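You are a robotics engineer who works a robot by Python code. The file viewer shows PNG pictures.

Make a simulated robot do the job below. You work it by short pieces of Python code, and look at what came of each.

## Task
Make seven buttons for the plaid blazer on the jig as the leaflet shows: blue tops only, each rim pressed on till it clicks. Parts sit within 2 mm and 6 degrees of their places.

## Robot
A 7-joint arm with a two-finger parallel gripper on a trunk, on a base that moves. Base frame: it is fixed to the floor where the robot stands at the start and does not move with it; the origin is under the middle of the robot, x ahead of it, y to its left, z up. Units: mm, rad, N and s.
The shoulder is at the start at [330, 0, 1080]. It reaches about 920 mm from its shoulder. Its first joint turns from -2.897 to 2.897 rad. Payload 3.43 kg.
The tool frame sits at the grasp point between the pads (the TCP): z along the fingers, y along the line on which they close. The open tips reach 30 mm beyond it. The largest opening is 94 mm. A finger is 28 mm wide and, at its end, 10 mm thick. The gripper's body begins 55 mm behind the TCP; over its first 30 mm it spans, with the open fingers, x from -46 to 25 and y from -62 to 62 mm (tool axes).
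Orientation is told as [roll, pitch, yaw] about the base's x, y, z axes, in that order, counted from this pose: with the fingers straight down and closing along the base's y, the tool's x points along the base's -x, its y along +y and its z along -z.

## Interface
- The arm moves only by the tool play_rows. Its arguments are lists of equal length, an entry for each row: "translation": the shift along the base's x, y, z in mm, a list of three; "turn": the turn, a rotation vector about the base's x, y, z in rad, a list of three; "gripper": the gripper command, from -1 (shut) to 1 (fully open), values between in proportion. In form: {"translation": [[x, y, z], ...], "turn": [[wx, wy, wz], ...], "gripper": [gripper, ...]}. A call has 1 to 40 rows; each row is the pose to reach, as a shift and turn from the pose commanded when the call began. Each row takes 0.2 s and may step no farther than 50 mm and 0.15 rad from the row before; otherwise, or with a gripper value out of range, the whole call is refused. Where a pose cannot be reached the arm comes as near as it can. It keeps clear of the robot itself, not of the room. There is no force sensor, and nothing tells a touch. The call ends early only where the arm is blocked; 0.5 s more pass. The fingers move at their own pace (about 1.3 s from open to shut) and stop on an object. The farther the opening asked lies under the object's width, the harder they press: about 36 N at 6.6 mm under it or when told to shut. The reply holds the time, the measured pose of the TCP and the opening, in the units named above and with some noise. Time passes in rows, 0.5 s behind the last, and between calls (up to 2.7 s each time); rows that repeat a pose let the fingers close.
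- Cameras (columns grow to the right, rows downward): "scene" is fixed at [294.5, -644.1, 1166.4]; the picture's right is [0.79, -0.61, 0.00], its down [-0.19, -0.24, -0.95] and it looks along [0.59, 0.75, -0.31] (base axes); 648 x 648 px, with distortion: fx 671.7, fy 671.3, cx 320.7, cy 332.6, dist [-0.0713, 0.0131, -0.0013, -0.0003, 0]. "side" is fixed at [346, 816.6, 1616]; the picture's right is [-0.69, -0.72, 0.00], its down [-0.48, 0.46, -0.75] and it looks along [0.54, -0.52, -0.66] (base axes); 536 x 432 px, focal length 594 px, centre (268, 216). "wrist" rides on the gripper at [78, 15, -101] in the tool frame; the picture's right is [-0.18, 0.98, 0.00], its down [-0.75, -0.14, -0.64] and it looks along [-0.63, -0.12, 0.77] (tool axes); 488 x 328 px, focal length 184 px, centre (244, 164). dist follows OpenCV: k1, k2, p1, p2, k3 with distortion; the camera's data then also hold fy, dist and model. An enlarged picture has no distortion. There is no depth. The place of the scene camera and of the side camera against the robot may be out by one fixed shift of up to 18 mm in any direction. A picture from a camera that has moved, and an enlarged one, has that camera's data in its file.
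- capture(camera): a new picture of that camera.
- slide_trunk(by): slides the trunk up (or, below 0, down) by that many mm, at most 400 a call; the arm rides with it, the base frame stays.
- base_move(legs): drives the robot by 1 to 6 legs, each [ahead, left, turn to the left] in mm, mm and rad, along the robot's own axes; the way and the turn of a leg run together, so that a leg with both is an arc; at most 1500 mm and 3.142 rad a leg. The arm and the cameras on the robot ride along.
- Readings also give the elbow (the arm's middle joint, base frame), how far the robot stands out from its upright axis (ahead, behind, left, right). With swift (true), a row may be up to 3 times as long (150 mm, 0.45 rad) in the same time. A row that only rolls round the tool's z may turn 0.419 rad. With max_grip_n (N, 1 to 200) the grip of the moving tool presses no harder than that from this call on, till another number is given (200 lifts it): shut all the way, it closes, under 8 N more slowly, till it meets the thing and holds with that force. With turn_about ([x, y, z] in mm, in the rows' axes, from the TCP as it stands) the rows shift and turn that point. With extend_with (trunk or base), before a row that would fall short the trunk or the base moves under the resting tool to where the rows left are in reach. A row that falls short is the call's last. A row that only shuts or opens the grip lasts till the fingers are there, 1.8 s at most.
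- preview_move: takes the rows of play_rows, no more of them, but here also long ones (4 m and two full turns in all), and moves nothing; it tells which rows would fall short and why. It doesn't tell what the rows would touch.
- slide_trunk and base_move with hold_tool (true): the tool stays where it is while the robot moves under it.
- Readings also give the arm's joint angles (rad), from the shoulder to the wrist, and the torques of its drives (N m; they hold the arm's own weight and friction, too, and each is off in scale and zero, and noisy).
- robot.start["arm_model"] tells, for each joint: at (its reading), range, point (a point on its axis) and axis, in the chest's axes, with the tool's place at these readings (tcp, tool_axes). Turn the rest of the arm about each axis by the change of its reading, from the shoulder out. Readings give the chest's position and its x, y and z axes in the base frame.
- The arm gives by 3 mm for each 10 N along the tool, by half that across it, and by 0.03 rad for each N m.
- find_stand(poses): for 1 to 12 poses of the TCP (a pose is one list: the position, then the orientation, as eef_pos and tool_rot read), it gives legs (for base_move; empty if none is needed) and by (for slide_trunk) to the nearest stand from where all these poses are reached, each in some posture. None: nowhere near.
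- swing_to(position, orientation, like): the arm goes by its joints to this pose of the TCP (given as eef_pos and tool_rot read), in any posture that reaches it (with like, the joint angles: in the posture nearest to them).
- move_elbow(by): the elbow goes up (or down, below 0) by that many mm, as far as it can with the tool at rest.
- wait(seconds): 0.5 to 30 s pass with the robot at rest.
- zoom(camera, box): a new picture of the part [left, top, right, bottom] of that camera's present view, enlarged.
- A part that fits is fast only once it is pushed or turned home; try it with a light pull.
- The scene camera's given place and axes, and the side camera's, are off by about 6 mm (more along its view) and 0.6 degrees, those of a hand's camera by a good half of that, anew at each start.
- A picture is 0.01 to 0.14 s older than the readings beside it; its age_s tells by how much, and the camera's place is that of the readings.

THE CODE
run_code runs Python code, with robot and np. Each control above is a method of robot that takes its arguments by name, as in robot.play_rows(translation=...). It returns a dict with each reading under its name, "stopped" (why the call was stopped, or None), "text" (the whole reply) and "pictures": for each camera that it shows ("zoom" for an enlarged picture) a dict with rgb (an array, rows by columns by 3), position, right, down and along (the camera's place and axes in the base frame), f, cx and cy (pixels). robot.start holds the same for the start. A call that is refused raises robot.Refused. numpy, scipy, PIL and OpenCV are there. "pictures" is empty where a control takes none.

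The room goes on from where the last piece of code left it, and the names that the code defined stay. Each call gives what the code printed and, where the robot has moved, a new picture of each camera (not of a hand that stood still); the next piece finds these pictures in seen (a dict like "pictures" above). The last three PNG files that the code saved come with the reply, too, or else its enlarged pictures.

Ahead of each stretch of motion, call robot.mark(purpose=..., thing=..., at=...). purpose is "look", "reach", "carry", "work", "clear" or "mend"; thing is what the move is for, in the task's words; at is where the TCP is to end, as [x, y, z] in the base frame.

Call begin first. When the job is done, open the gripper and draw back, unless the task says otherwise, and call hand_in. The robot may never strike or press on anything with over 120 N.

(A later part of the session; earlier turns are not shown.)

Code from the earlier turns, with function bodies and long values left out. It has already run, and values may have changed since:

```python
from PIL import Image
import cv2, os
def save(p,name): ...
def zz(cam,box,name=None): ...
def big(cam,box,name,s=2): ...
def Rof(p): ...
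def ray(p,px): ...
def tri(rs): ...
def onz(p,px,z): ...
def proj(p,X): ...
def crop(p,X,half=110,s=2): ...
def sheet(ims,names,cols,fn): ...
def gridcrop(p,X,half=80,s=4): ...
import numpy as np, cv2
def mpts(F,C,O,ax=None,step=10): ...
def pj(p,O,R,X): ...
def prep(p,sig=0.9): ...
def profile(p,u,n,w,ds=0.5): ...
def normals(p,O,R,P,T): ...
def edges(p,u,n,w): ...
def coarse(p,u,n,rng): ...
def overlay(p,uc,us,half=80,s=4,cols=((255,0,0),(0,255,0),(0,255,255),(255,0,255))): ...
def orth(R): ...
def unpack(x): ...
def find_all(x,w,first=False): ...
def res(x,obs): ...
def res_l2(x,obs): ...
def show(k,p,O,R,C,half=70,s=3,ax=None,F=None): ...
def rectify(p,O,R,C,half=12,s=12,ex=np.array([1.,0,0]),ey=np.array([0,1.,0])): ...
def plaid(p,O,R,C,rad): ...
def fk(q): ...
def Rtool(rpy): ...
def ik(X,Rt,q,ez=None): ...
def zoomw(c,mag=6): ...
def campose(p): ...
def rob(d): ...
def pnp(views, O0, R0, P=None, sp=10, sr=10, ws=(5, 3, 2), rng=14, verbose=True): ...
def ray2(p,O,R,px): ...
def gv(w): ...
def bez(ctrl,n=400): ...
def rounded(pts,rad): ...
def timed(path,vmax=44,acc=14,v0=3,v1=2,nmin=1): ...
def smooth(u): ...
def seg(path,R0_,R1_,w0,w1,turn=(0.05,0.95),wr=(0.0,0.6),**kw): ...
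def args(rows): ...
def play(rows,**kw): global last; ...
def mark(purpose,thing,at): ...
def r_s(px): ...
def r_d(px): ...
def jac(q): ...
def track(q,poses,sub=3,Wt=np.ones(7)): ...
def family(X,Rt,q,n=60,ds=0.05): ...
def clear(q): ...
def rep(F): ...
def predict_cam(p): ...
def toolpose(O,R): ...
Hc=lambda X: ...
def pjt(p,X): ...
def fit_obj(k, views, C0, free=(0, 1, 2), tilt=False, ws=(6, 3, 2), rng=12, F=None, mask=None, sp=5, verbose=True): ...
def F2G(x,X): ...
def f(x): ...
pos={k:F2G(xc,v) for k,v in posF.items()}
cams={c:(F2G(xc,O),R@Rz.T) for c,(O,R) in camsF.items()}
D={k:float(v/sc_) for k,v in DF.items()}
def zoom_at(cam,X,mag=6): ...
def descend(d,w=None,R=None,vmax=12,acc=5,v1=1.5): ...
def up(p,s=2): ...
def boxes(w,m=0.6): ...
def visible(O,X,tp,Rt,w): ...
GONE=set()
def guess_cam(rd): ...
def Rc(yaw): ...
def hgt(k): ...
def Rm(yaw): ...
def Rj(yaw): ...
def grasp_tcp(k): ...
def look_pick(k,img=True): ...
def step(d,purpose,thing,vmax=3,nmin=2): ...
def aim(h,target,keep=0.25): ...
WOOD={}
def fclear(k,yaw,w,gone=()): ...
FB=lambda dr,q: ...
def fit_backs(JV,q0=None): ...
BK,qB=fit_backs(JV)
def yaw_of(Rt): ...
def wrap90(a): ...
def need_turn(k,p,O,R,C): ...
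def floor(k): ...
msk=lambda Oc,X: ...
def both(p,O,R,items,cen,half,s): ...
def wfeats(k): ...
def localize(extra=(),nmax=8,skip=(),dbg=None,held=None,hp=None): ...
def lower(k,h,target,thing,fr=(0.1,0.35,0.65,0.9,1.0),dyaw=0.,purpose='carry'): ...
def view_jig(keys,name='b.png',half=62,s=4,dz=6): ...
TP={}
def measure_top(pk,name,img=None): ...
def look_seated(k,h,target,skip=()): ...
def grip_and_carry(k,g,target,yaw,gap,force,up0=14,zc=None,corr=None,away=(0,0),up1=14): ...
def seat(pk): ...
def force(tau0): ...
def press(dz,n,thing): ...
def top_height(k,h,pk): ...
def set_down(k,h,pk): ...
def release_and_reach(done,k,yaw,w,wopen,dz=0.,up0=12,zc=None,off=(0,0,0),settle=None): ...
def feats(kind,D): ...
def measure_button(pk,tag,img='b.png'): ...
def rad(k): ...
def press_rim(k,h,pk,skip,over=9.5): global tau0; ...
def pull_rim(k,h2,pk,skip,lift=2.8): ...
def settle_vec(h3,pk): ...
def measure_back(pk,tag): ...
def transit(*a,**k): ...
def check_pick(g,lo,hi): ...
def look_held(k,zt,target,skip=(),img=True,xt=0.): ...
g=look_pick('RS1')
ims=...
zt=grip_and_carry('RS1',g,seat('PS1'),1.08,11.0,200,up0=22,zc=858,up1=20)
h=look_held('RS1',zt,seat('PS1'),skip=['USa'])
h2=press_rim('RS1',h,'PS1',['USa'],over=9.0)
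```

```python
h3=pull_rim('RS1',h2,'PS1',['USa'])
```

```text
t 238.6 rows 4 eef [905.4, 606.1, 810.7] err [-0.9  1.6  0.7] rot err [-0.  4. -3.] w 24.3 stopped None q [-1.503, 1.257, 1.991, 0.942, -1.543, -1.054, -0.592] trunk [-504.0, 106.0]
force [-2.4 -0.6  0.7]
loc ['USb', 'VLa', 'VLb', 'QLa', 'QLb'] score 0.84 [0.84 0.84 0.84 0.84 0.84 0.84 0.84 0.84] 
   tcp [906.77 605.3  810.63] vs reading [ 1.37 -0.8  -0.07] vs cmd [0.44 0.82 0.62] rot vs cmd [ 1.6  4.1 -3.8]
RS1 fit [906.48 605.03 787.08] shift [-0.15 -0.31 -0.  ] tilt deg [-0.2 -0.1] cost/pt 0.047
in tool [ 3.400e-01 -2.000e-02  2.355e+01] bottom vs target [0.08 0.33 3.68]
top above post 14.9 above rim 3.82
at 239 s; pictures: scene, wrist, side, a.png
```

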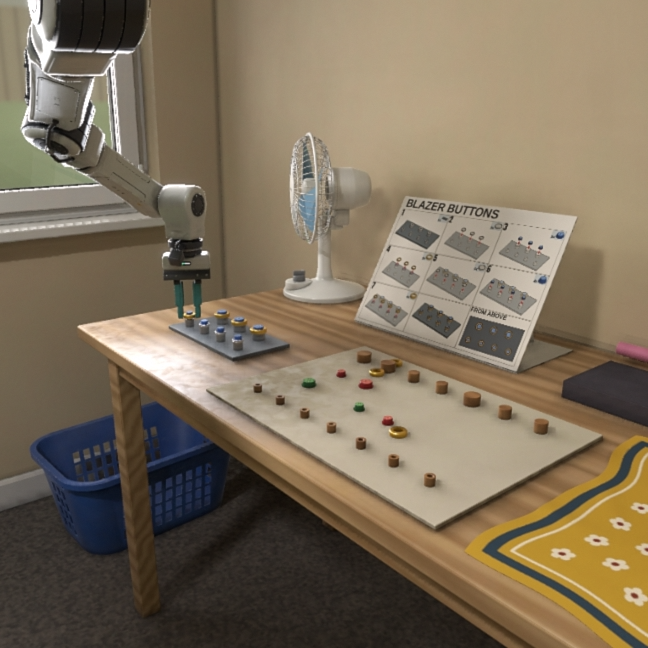

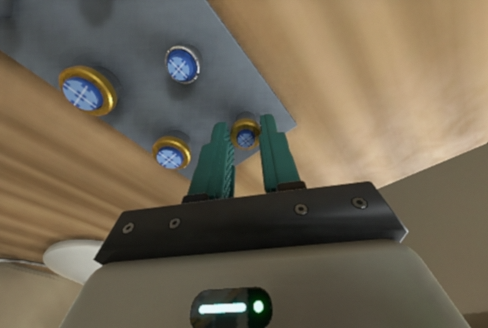

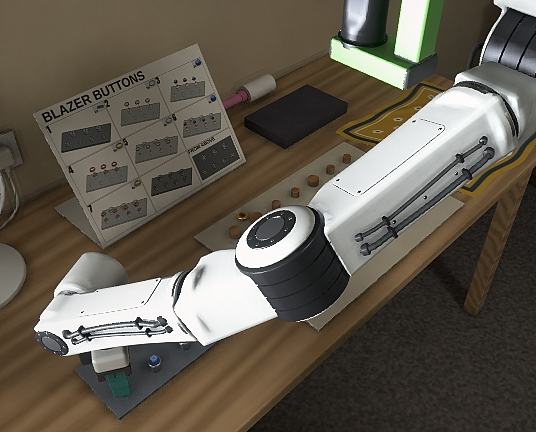

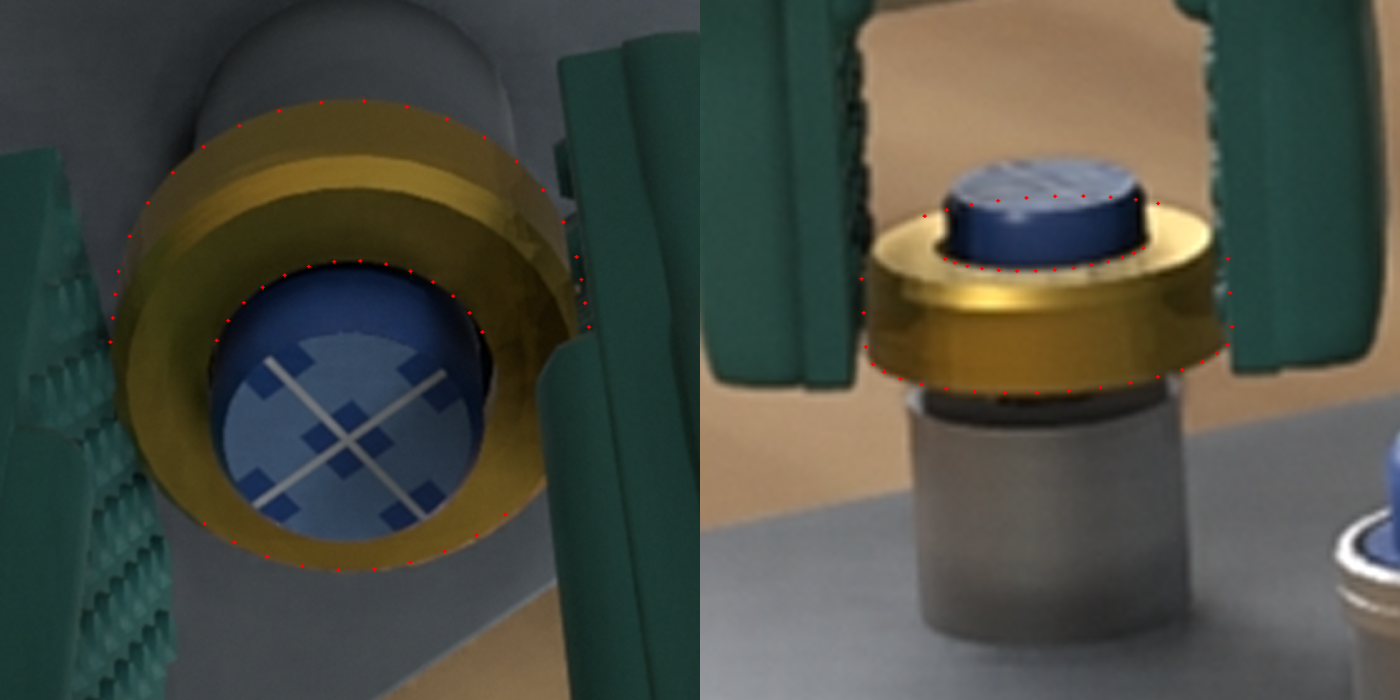

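```python
release_and_reach('RS1','RS2',0.4,w=36,wopen=37,dz=0.2,up0=16,zc=855,settle=settle_vec(h3,'PS1'))
g=look_pick('RS2'); os.replace('a.png','b.png')
measure_button('PS1','a')
```

```text
settle [-0.21  0.27 -4.12]
t 243.5 rows 22 eef [1092.1, 176.8, 789.6] err [ 0.1  2.9 -0.3] rot err [ 3. -2.  4.] w 36.4 stopped None q [-0.717, 1.196, 1.962, 1.14, -1.356, -1.073, -0.96] trunk [-504.0, 106.0]
elbow [863.6, 350.3, 1160.1] 109
loc ['RS3', 'RS2'] score 0.68 [0.68 0.68 0.68 0.66 0.68 0.44 0.68 0.68] 
   tcp [1091.55  174.46  789.45] vs reading [-0.55 -2.34 -0.15] vs cmd [-0.46  0.59 -0.44] rot vs cmd [ 2.9 -2.5  5.1]
part in tool [ 0.19 -0.17 23.96] tips under top 6.04
PS1 rim vs post [0.38 0.03 7.68] tilt 0.3 top vs post [ 1.02  0.17 11.56] plaid vs jig 0.12
at 244 s; pictures: scene, wrist, side, b.png
```

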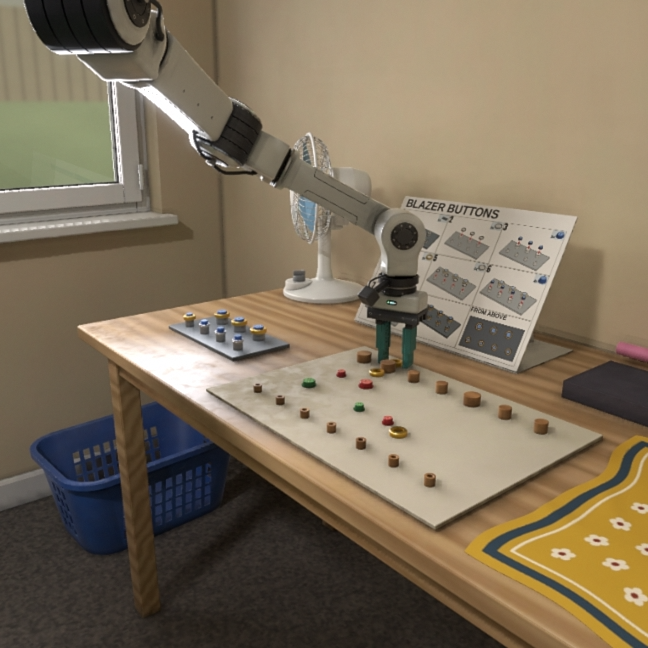

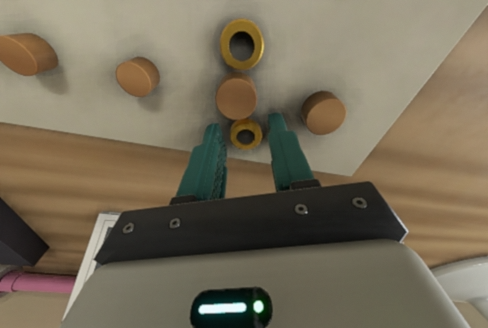

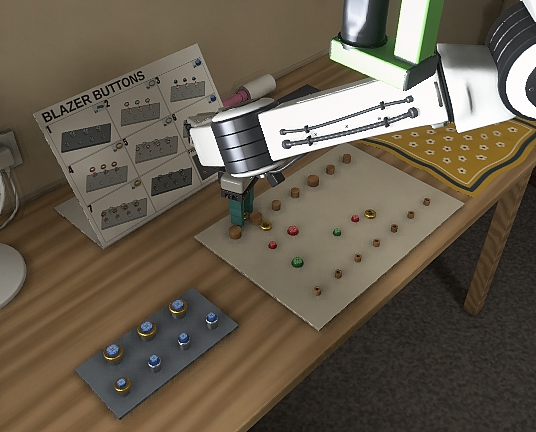

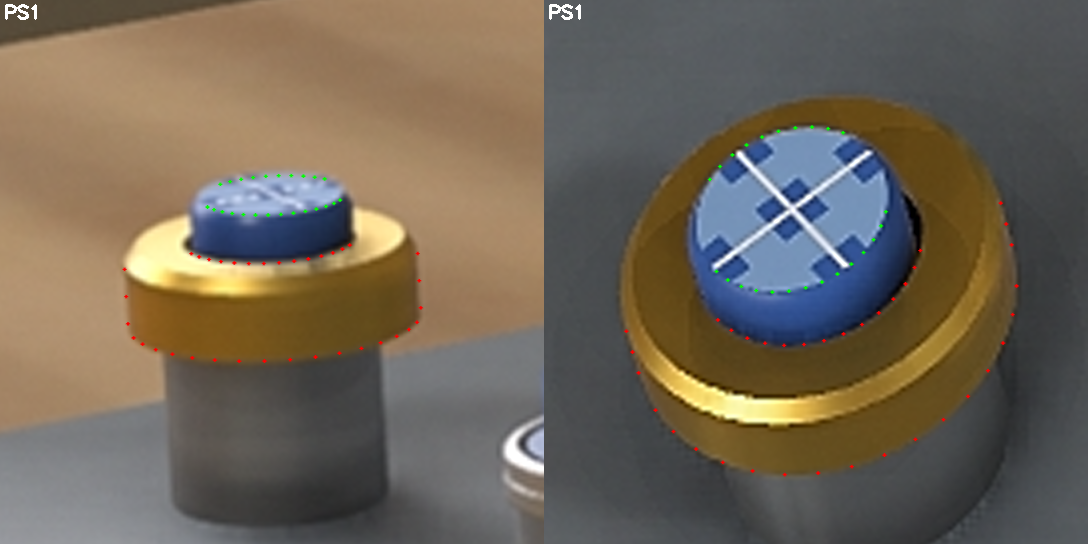

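```python
g=look_pick('RS2')
```

```text
loc ['RS3', 'RS2'] score 0.69 [0.69 0.69 0.69 0.67 0.69 0.4  0.69 0.69] 
   tcp [1091.55  174.46  789.46] vs reading [-0.55 -2.34 -0.14] vs cmd [-0.46  0.59 -0.43] rot vs cmd [ 2.8 -2.5  5.1]
part in tool [ 0.19 -0.17 23.97] tips under top 6.03
at 244 s; pictures: a.png
```

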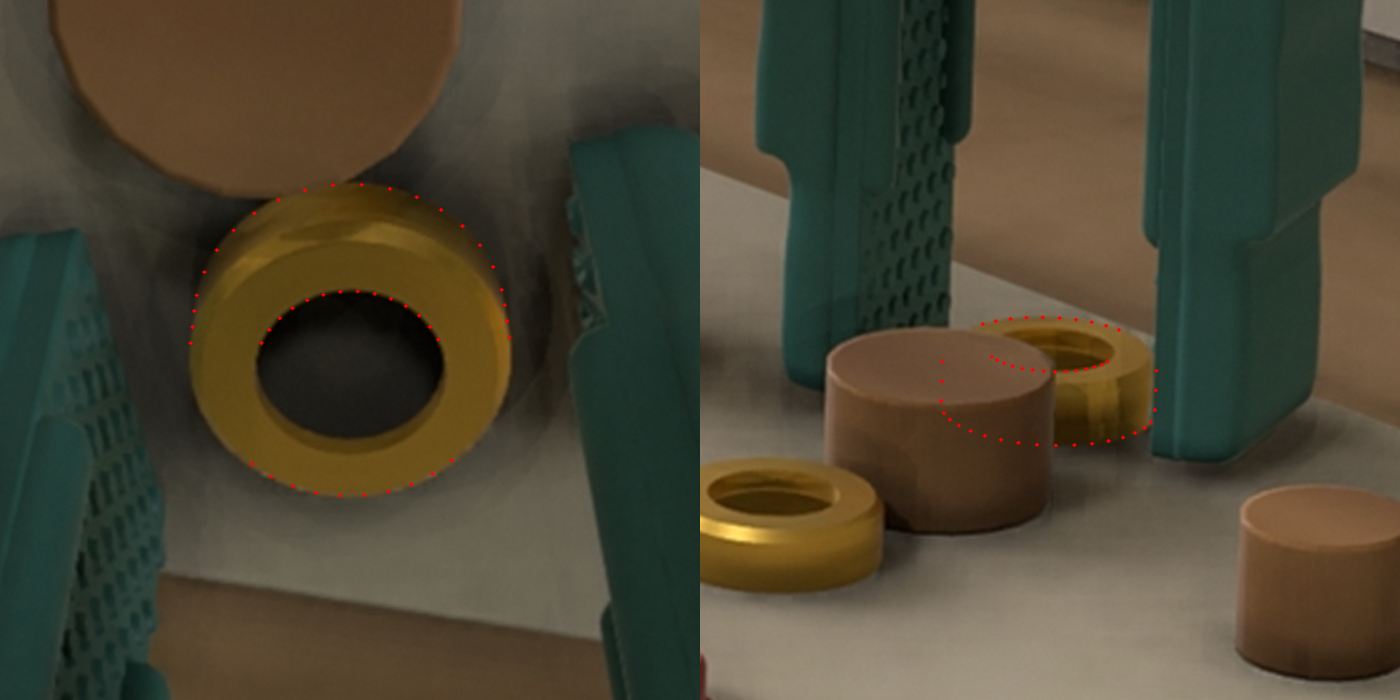

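```python
zt=grip_and_carry('RS2',g,seat('PS2'),1.08,11.0,200,up0=24,zc=858,up1=20,away=(3,1))
h=look_held('RS2',zt,seat('PS2'),skip=['USb'])
```

```text
t 248.2 rows 19 eef [907.5, 539.9, 817.4] err [-0.1 -0.7 -0.5] rot err [ 5.  1. -1.] w 23.8 stopped None q [-1.534, 1.312, 2.065, 1.22, -1.47, -1.028, -0.86] trunk [-504.0, 106.0]
elbow [631.9, 506.6, 1198.5] 68
loc ['USc', 'VLb', 'VLc', 'QLb', 'QLc'] score 0.8 [0.8  0.79 0.8  0.79 0.8  0.8  0.8  0.8 ] 
   tcp [908.09 539.95 818.83] vs reading [0.59 0.05 1.43] vs cmd [ 0.54 -0.7   0.96] rot vs cmd [ 6.2  2.  -0.4]
RS2 fit [907.88 539.87 794.01] shift [-0.12 -0.23 -0.85] tilt deg [ 0.  -0.7] cost/pt 0.067
in tool [ 2.600e-01 -1.000e-02  2.482e+01] bottom vs target [ 0.41 -0.83 10.62]
at 248 s; pictures: scene, wrist, side, a.png
```

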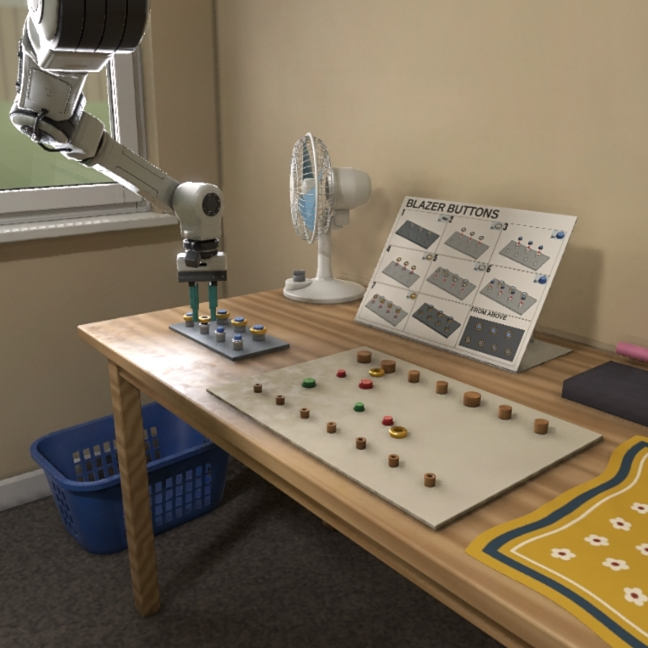

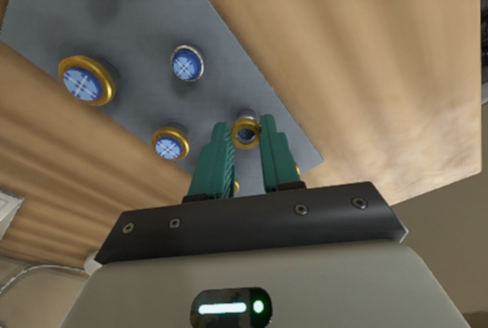

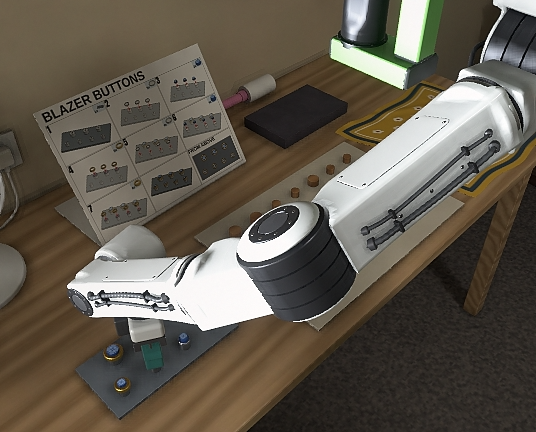

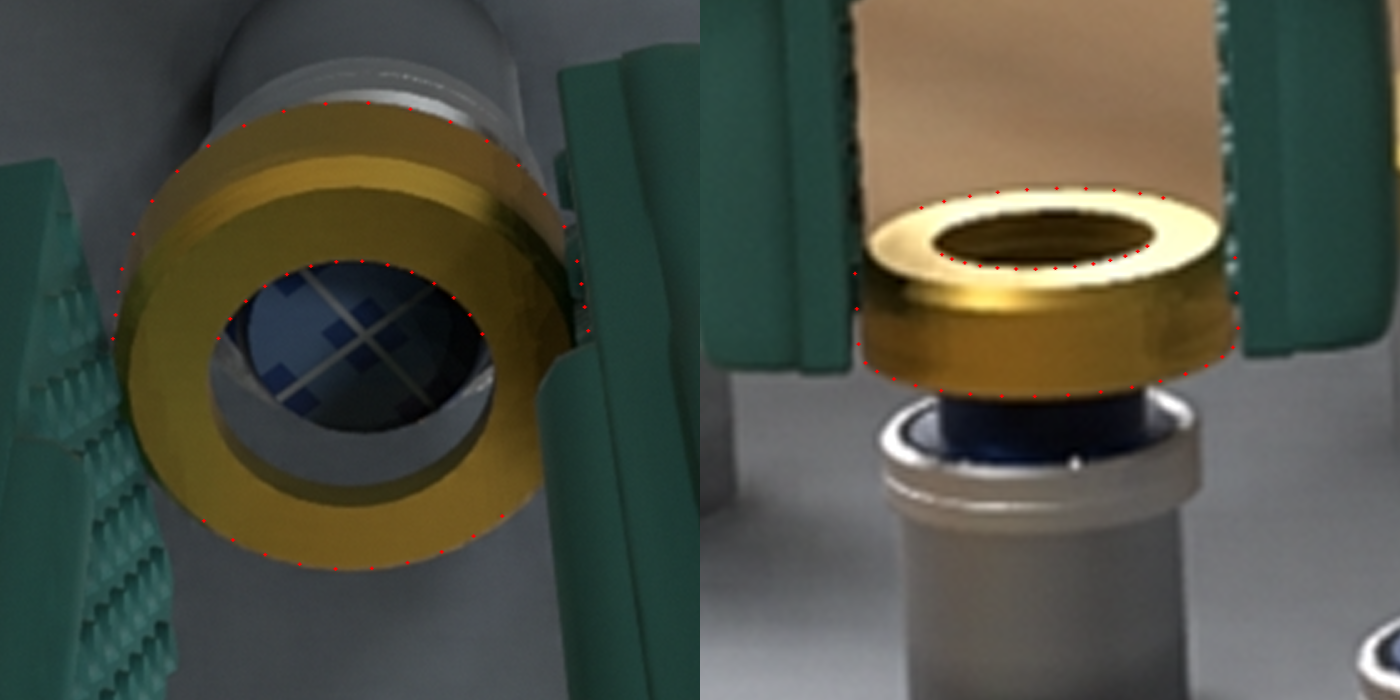

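```python
h2=press_rim('RS2',h,'PS2',['USb'],over=9.0)
print(h2['Cb'][2]-pos['PS2'][2])
if h2['Cb'][2]-pos['PS2'][2]<0.55: h3=pull_rim('RS2',h2,'PS2',['USb'])
```

```text
aim [ -0.19   0.16 -10.29]
t 250.3 rows 9 eef [908.0, 543.1, 805.7] err [0.6 2.3 7.1] rot err [ 4.  4. -0.] w 24.8 stopped None q [-1.525, 1.285, 2.061, 1.176, -1.463, -1.023, -0.836] trunk [-504.0, 106.0]
force [-6.7 -1.4 23.4]
loc ['USc', 'VLb', 'QLb', 'VLc', 'QLc'] score 0.79 [0.79 0.13 0.79 0.78 0.79 0.79 0.78 0.79] 
   tcp [907.88 542.02 806.4 ] vs reading [-0.12 -1.08  0.7 ] vs cmd [0.52 1.21 7.82] rot vs cmd [ 5.   4.6 -0.2]
RS2 fit [907.38 541.45 783.68] shift [-0.34 -0.68  1.3 ] tilt deg [-0.1 -0.5] cost/pt 0.056
in tool [ 7.600e-01 -1.000e-02  2.271e+01] bottom vs target [-0.07  0.74  0.29]
top above post 11.44 above rim 3.76
0.2874368605409927
t 251.5 rows 4 eef [907.0, 542.4, 809.4] err [-0.4  1.6  0.2] rot err [-1. -5. -1.] w 24.4 stopped None q [-1.536, 1.288, 2.056, 1.192, -1.463, -1.025, -0.836] trunk [-504.0, 106.0]
force [-0.2  1.  -1.3]
loc ['USc', 'VLb', 'QLb', 'VLc', 'QLc'] score 0.77 [0.76 0.76 0.77 0.75 0.76 0.76 0.76 0.76] 
   tcp [907.71 541.44 809.53] vs reading [ 0.71 -0.96  0.13] vs cmd [0.35 0.64 0.34] rot vs cmd [-0.2 -3.3 -0. ]
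RS2 fit [907.33 540.7  787.03] shift [-0.41 -0.73  0.21] tilt deg [-0.6 -0.3] cost/pt 0.051
in tool [8.40e-01 1.00e-02 2.25e+01] bottom vs target [-0.06 -0.04  3.64]
top above post 14.77 above rim 3.75
at 251 s; pictures: scene, wrist, side, b.png, a.png
```

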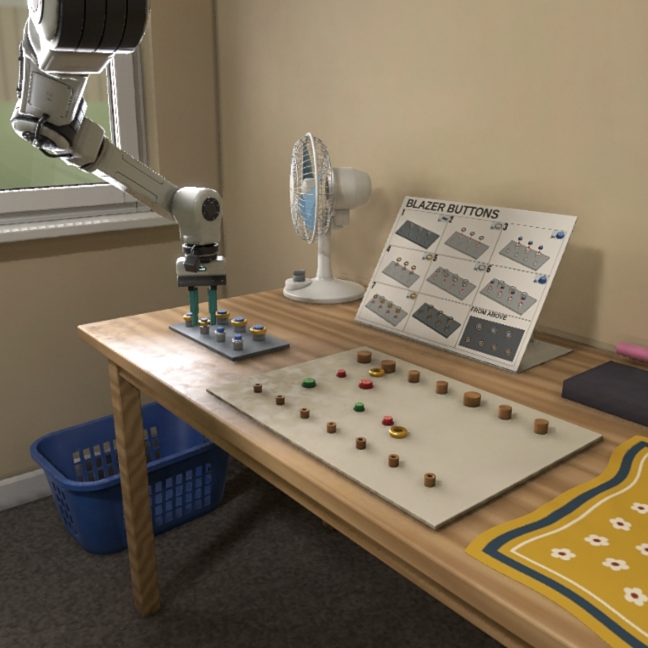

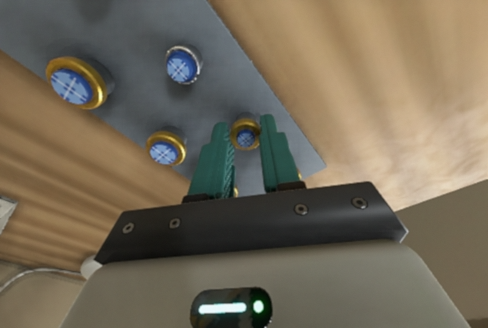

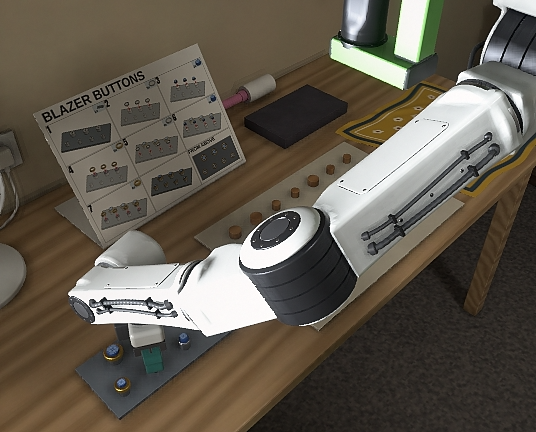

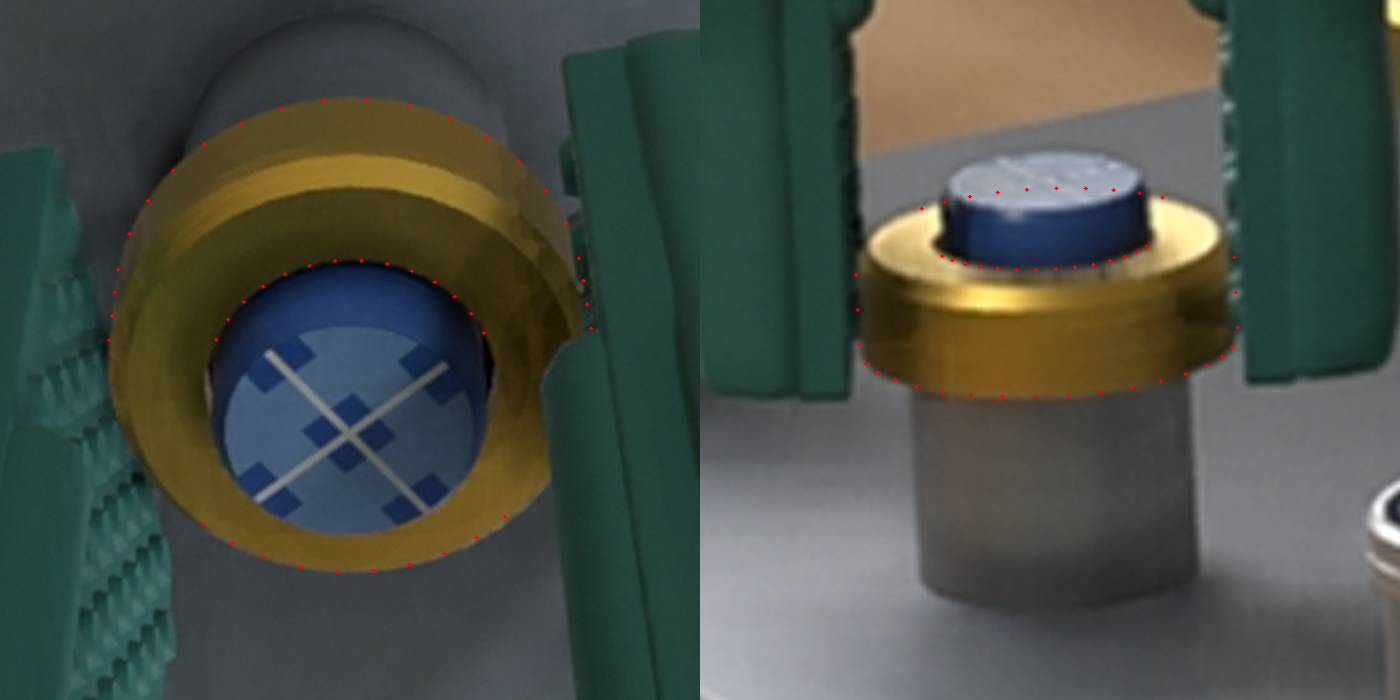

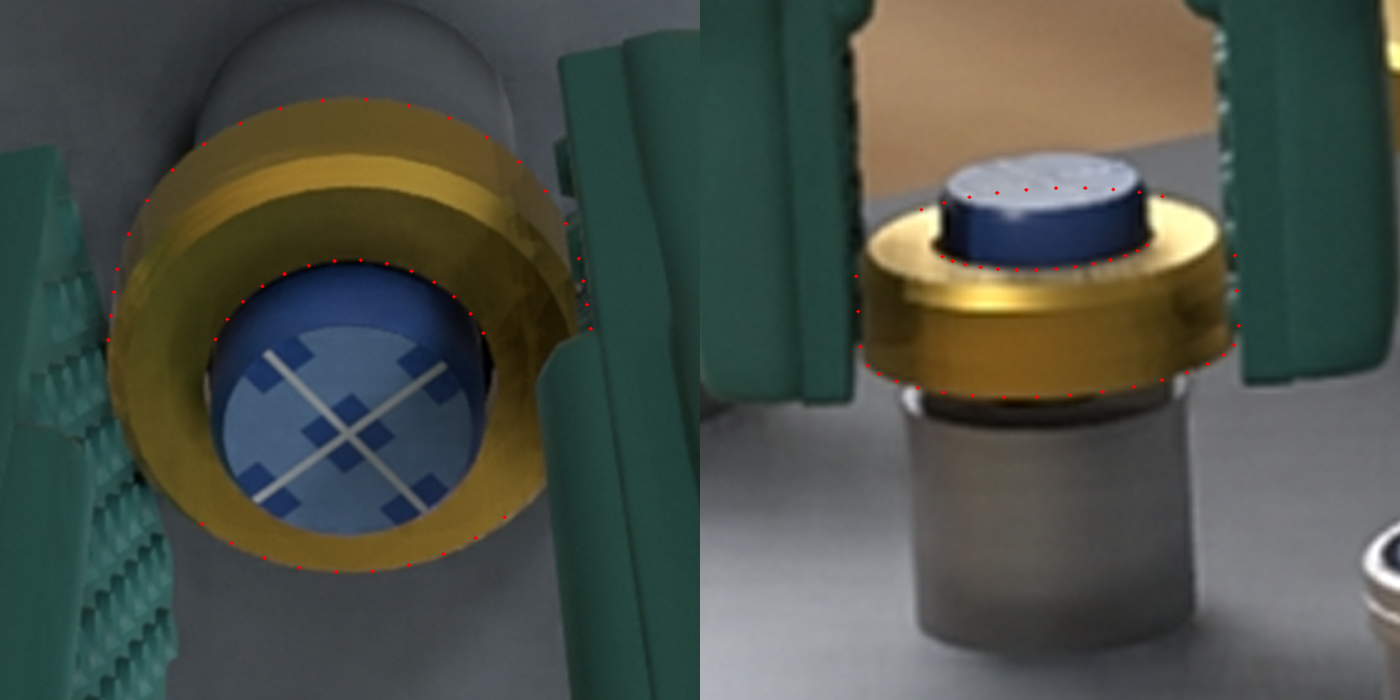

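```python
print(pos['RS3'],WOOD['W2'],rad('RS3'))
for y in np.arange(-0.3,0.5,0.06): print(round(y,2),[fclear('RS3',y,w) for w in (33,35,37)])
p1=zoom_at('scene',pos['RS3']); p2=zoom_at('side',pos['RS3'])
ims=[]
for p,c in ((p1,'scene'),(p2,'side')):
    P=mpts(feats('RS3',D),pos['RS3'],cams[c][0])[0]
    ims.append(overlay(p,pj(p,*cams[c],pos['RS3']),[pj(p,*cams[c],P)],140,2.5))
Image.fromarray(np.hstack(ims)).save('a.png')
```

```text
[1032.85955941  158.4933163   765.49213205] (array([1061.13847381,  160.76647187,  774.0813158 ]), 13) 12.707965813277895
-0.3 [(-0.7, 'W2'), (-0.7, 'W2'), (-0.7, 'W2')]
-0.24 [(0.0, 'W2'), (0.0, 'W2'), (0.0, 'W2')]
-0.18 [(0.8, 'W2'), (0.8, 'W2'), (0.8, 'W2')]
-0.12 [(1.7, 'W2'), (1.7, 'W2'), (1.7, 'W2')]
-0.06 [(2.6, 'W2'), (2.6, 'W2'), (2.6, 'W2')]
0.0 [(3.6, 'W2'), (3.6, 'W2'), (3.6, 'W2')]
0.06 [(4.6, 'W2'), (4.6, 'W2'), (4.6, 'W2')]
0.12 [(4.3, 'W2'), (4.3, 'W2'), (4.3, 'W2')]
0.18 [(3.3, 'W2'), (3.3, 'W2'), (3.3, 'W2')]
0.24 [(2.3, 'W2'), (2.3, 'W2'), (2.3, 'W2')]
0.3 [(1.4, 'W2'), (1.4, 'W2'), (1.4, 'W2')]
0.36 [(0.6, 'W2'), (0.6, 'W2'), (0.6, 'W2')]
0.42 [(-0.2, 'W2'), (-0.2, 'W2'), (-0.2, 'W2')]
0.48 [(-0.9, 'W2'), (-0.9, 'W2'), (-0.9, 'W2')]
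at 251 s; pictures: a.png
```

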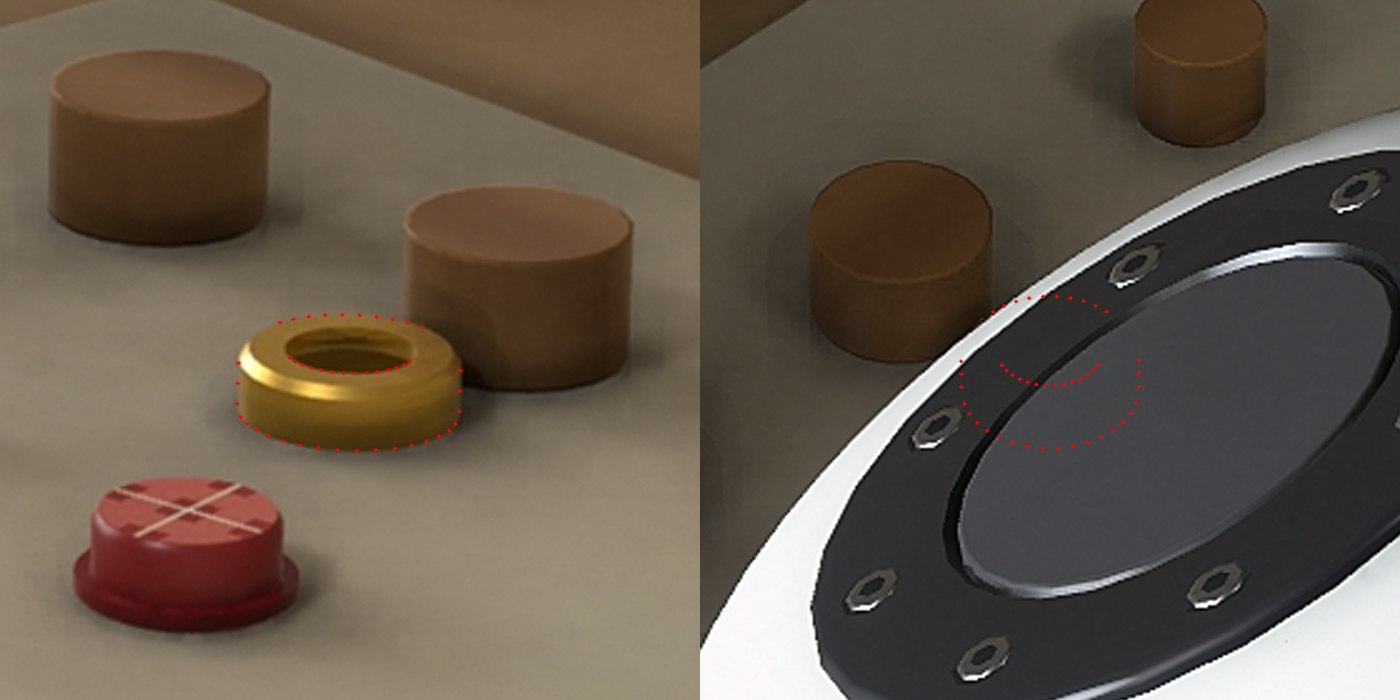

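```python
release_and_reach('RS2','RS3',0.08,w=37,wopen=37,dz=0.0,up0=16,zc=855,settle=settle_vec(h3,'PS2'),off=np.array([-0.5,0,0]))
measure_button('PS2','b')
g=look_pick('RS3')
```

```text
settle [-0.07  0.52 -4.28]
t 256.1 rows 20 eef [1032.3, 158.5, 788.7] err [-0.6  0.4 -1. ] rot err [1. 2. 4.] w 37.2 stopped None q [-0.801, 1.204, 2.035, 1.382, -1.255, -1.075, -0.833] trunk [-504.0, 106.0]
elbow [844.6, 374.2, 1163.4] 103
PS2 rim vs post [ 0.27 -0.18  7.69] tilt 0.4 top vs post [ 0.59 -0.36 11.63] plaid vs jig 0.54
loc ['TSr', 'TLr', 'RS3'] score 0.57 [0.54 0.2  0.49 0.45 0.54 0.5  0.57 0.54] 
   tcp [1032.49  157.88  788.6 ] vs reading [ 0.19 -0.62 -0.1 ] vs cmd [-0.37 -0.21 -1.1 ] rot vs cmd [0.1 2.  5.6]
part in tool [-0.47  0.59 23.1 ] tips under top 6.9
at 256 s; pictures: scene, wrist, side, b.png, a.png
```

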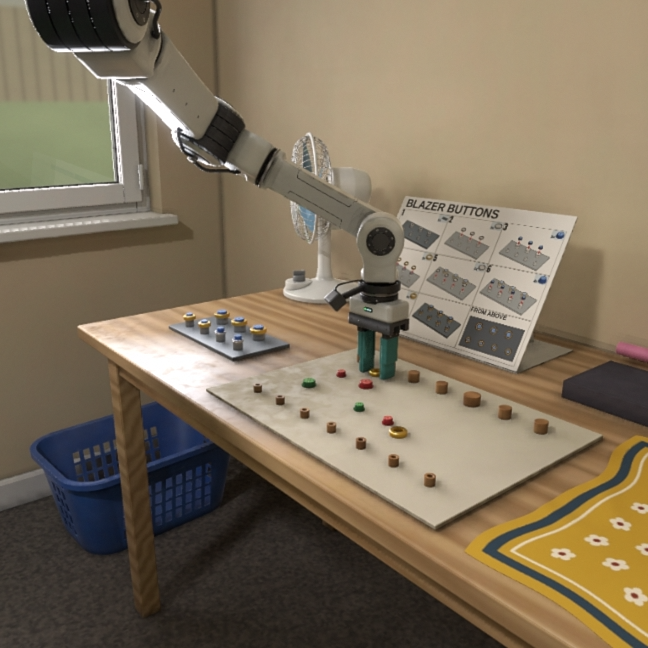

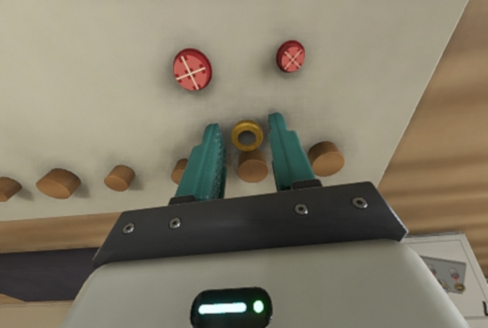

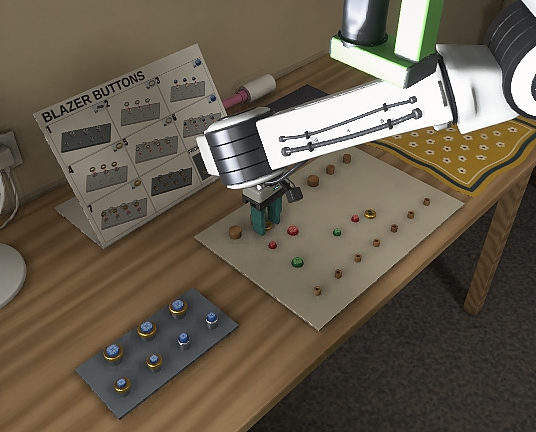

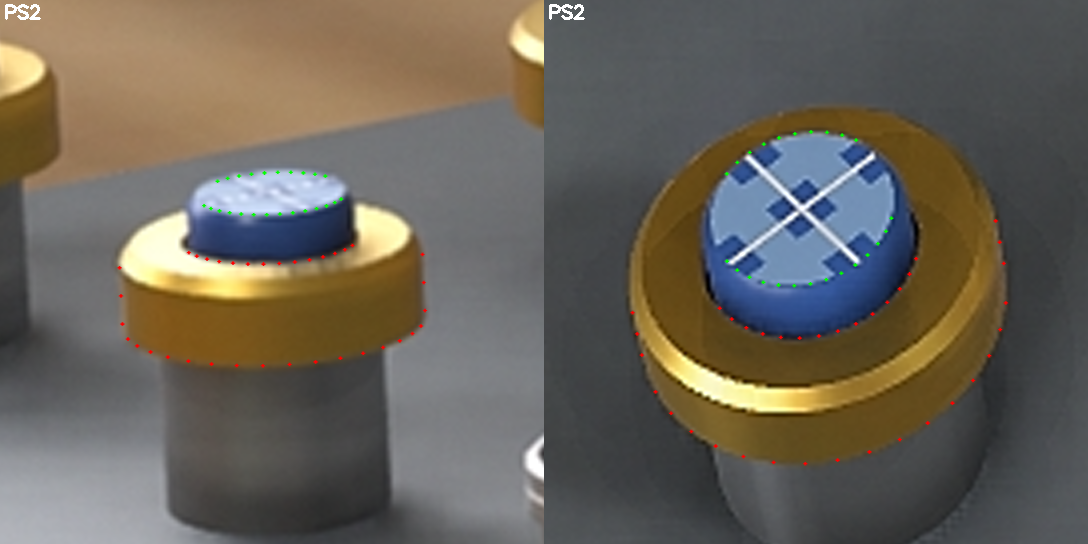

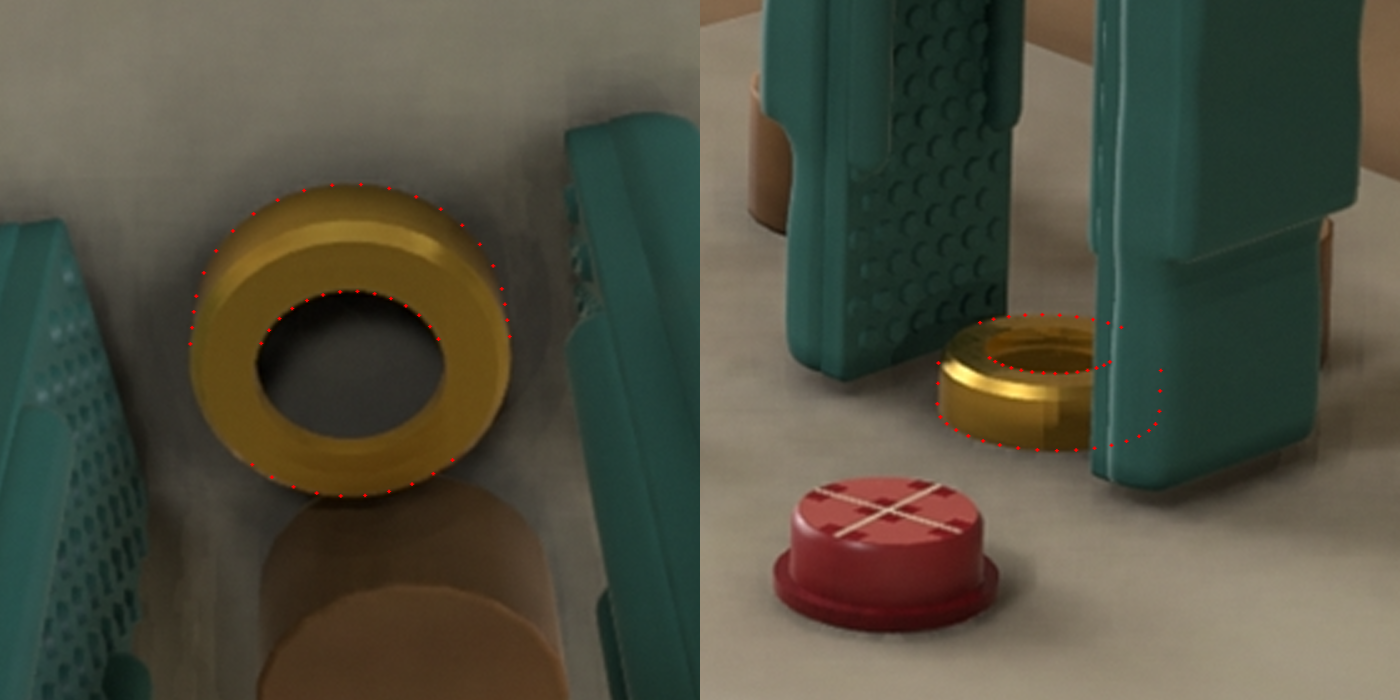

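```python
zt=grip_and_carry('RS3',g,seat('PS3'),1.05,11.0,200,up0=24,zc=858,up1=20,away=(-5,0))
h=look_held('RS3',zt,seat('PS3'),skip=['USc'])
```

```text
t 260.7 rows 18 eef [907.5, 478.2, 815.4] err [-1.2  1.8 -1.6] rot err [-0. -4. -3.] w 24.2 stopped None q [-1.531, 1.318, 2.093, 1.407, -1.372, -1.026, -1.045] trunk [-504.0, 106.0]
elbow [629.4, 504.3, 1197.7] 68
loc ['USd', 'VLc', 'QLc'] score 0.77 [0.77 0.77 0.77 0.76 0.77 0.66 0.77 0.77] 
   tcp [908.8  476.69 816.83] vs reading [ 1.3  -1.51  1.43] vs cmd [ 0.1   0.25 -0.17] rot vs cmd [-0.4 -3.9 -1.3]
RS3 fit [909.   476.91 793.24] shift [ 0.15  0.23 -0.49] tilt deg [-0.5 -0.5] cost/pt 0.057
in tool [-2.700e-01 -2.000e-02  2.359e+01] bottom vs target [ 0.13 -0.17  9.84]
at 261 s; pictures: scene, wrist, side, a.png
```

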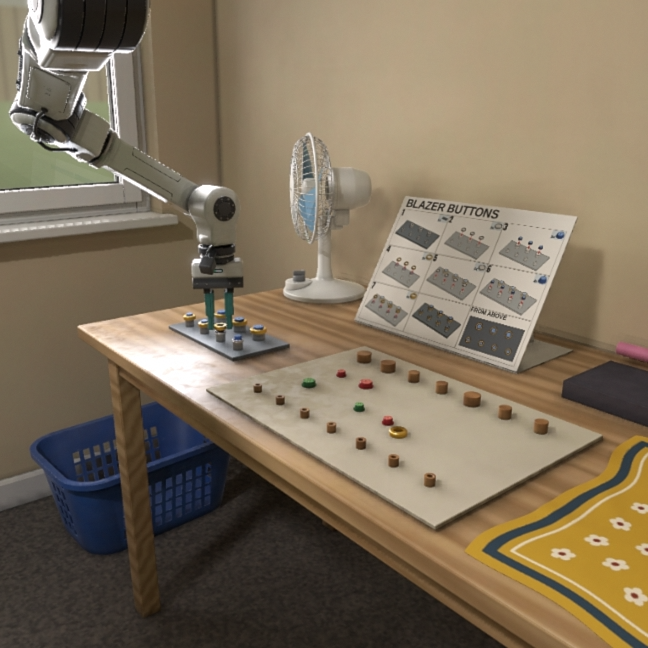

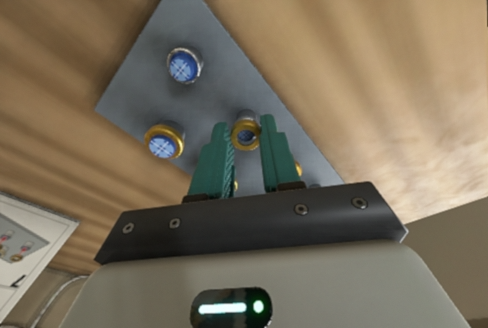

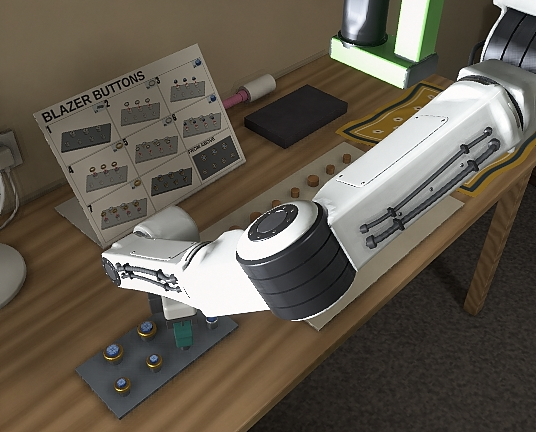

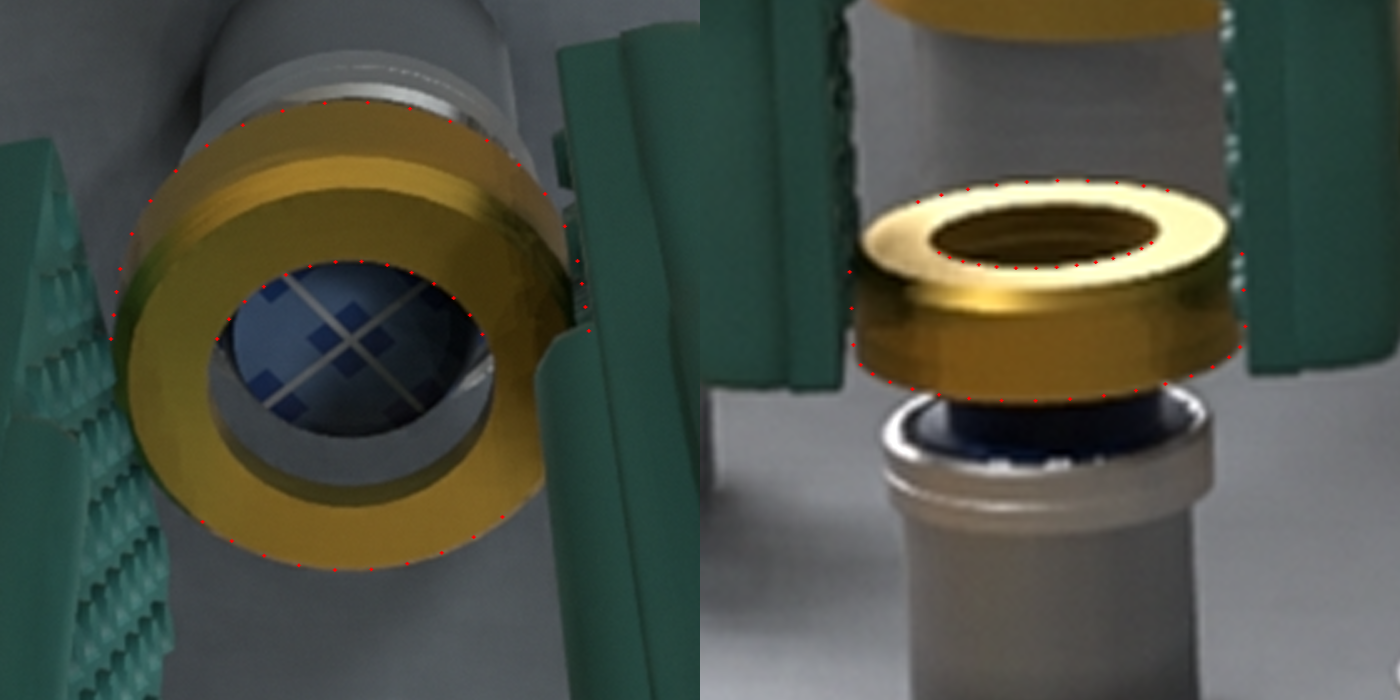

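```python
h2=press_rim('RS3',h,'PS3',['USc'],over=9.0)
print(h2['Cb'][2]-pos['PS3'][2])
if h2['Cb'][2]-pos['PS3'][2]<0.55: h3=pull_rim('RS3',h2,'PS3',['USc'])
```

```text
aim [ -0.24   0.21 -10.37]
t 262.9 rows 9 eef [908.2, 478.0, 804.9] err [-0.3  1.4  7.3] rot err [-3. -5. -3.] w 24.6 stopped None q [-1.522, 1.302, 2.108, 1.374, -1.379, -1.002, -1.03] trunk [-504.0, 106.0]
force [-4.2 -2.  26.5]
loc ['USd', 'VLc', 'QLc'] score 0.75 [0.74 0.18 0.75 0.71 0.74 0.69 0.69 0.74] 
   tcp [908.4  477.27 805.93] vs reading [ 0.2  -0.73  1.03] vs cmd [-0.07  0.62  8.3 ] rot vs cmd [-3.  -4.7 -1.9]
RS3 fit [908.57 477.34 783.53] shift [0.11 0.15 0.4 ] tilt deg [-0.1 -0.5] cost/pt 0.068
in tool [-1.80e-01 -2.00e-02  2.24e+01] bottom vs target [-0.36  0.27  0.13]
top above post 11.29 above rim 3.77
0.1338073875676855
t 264.0 rows 4 eef [908.2, 476.4, 808.9] err [-0.3 -0.2  0.2] rot err [ 0. -1. -3.] w 24.3 stopped None q [-1.525, 1.309, 2.107, 1.391, -1.374, -1.011, -1.042] trunk [-504.0, 106.0]
force [ 1.6 -0.9 -2.2]
loc ['USd', 'VLc', 'QLc'] score 0.8 [0.8  0.8  0.8  0.79 0.8  0.74 0.77 0.8 ] 
   tcp [908.04 476.41 809.77] vs reading [-0.16  0.01  0.87] vs cmd [-0.42 -0.24  1.04] rot vs cmd [ 0.4 -1.  -1.7]
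RS3 fit [908.37 476.86 786.65] shift [ 0.35  0.44 -0.72] tilt deg [ 0.3 -0.4] cost/pt 0.067
in tool [-0.56 -0.09 23.12] bottom vs target [-0.6  -0.24  3.25]
top above post 14.45 above rim 3.81
at 264 s; pictures: scene, wrist, side, b.png, a.png
```

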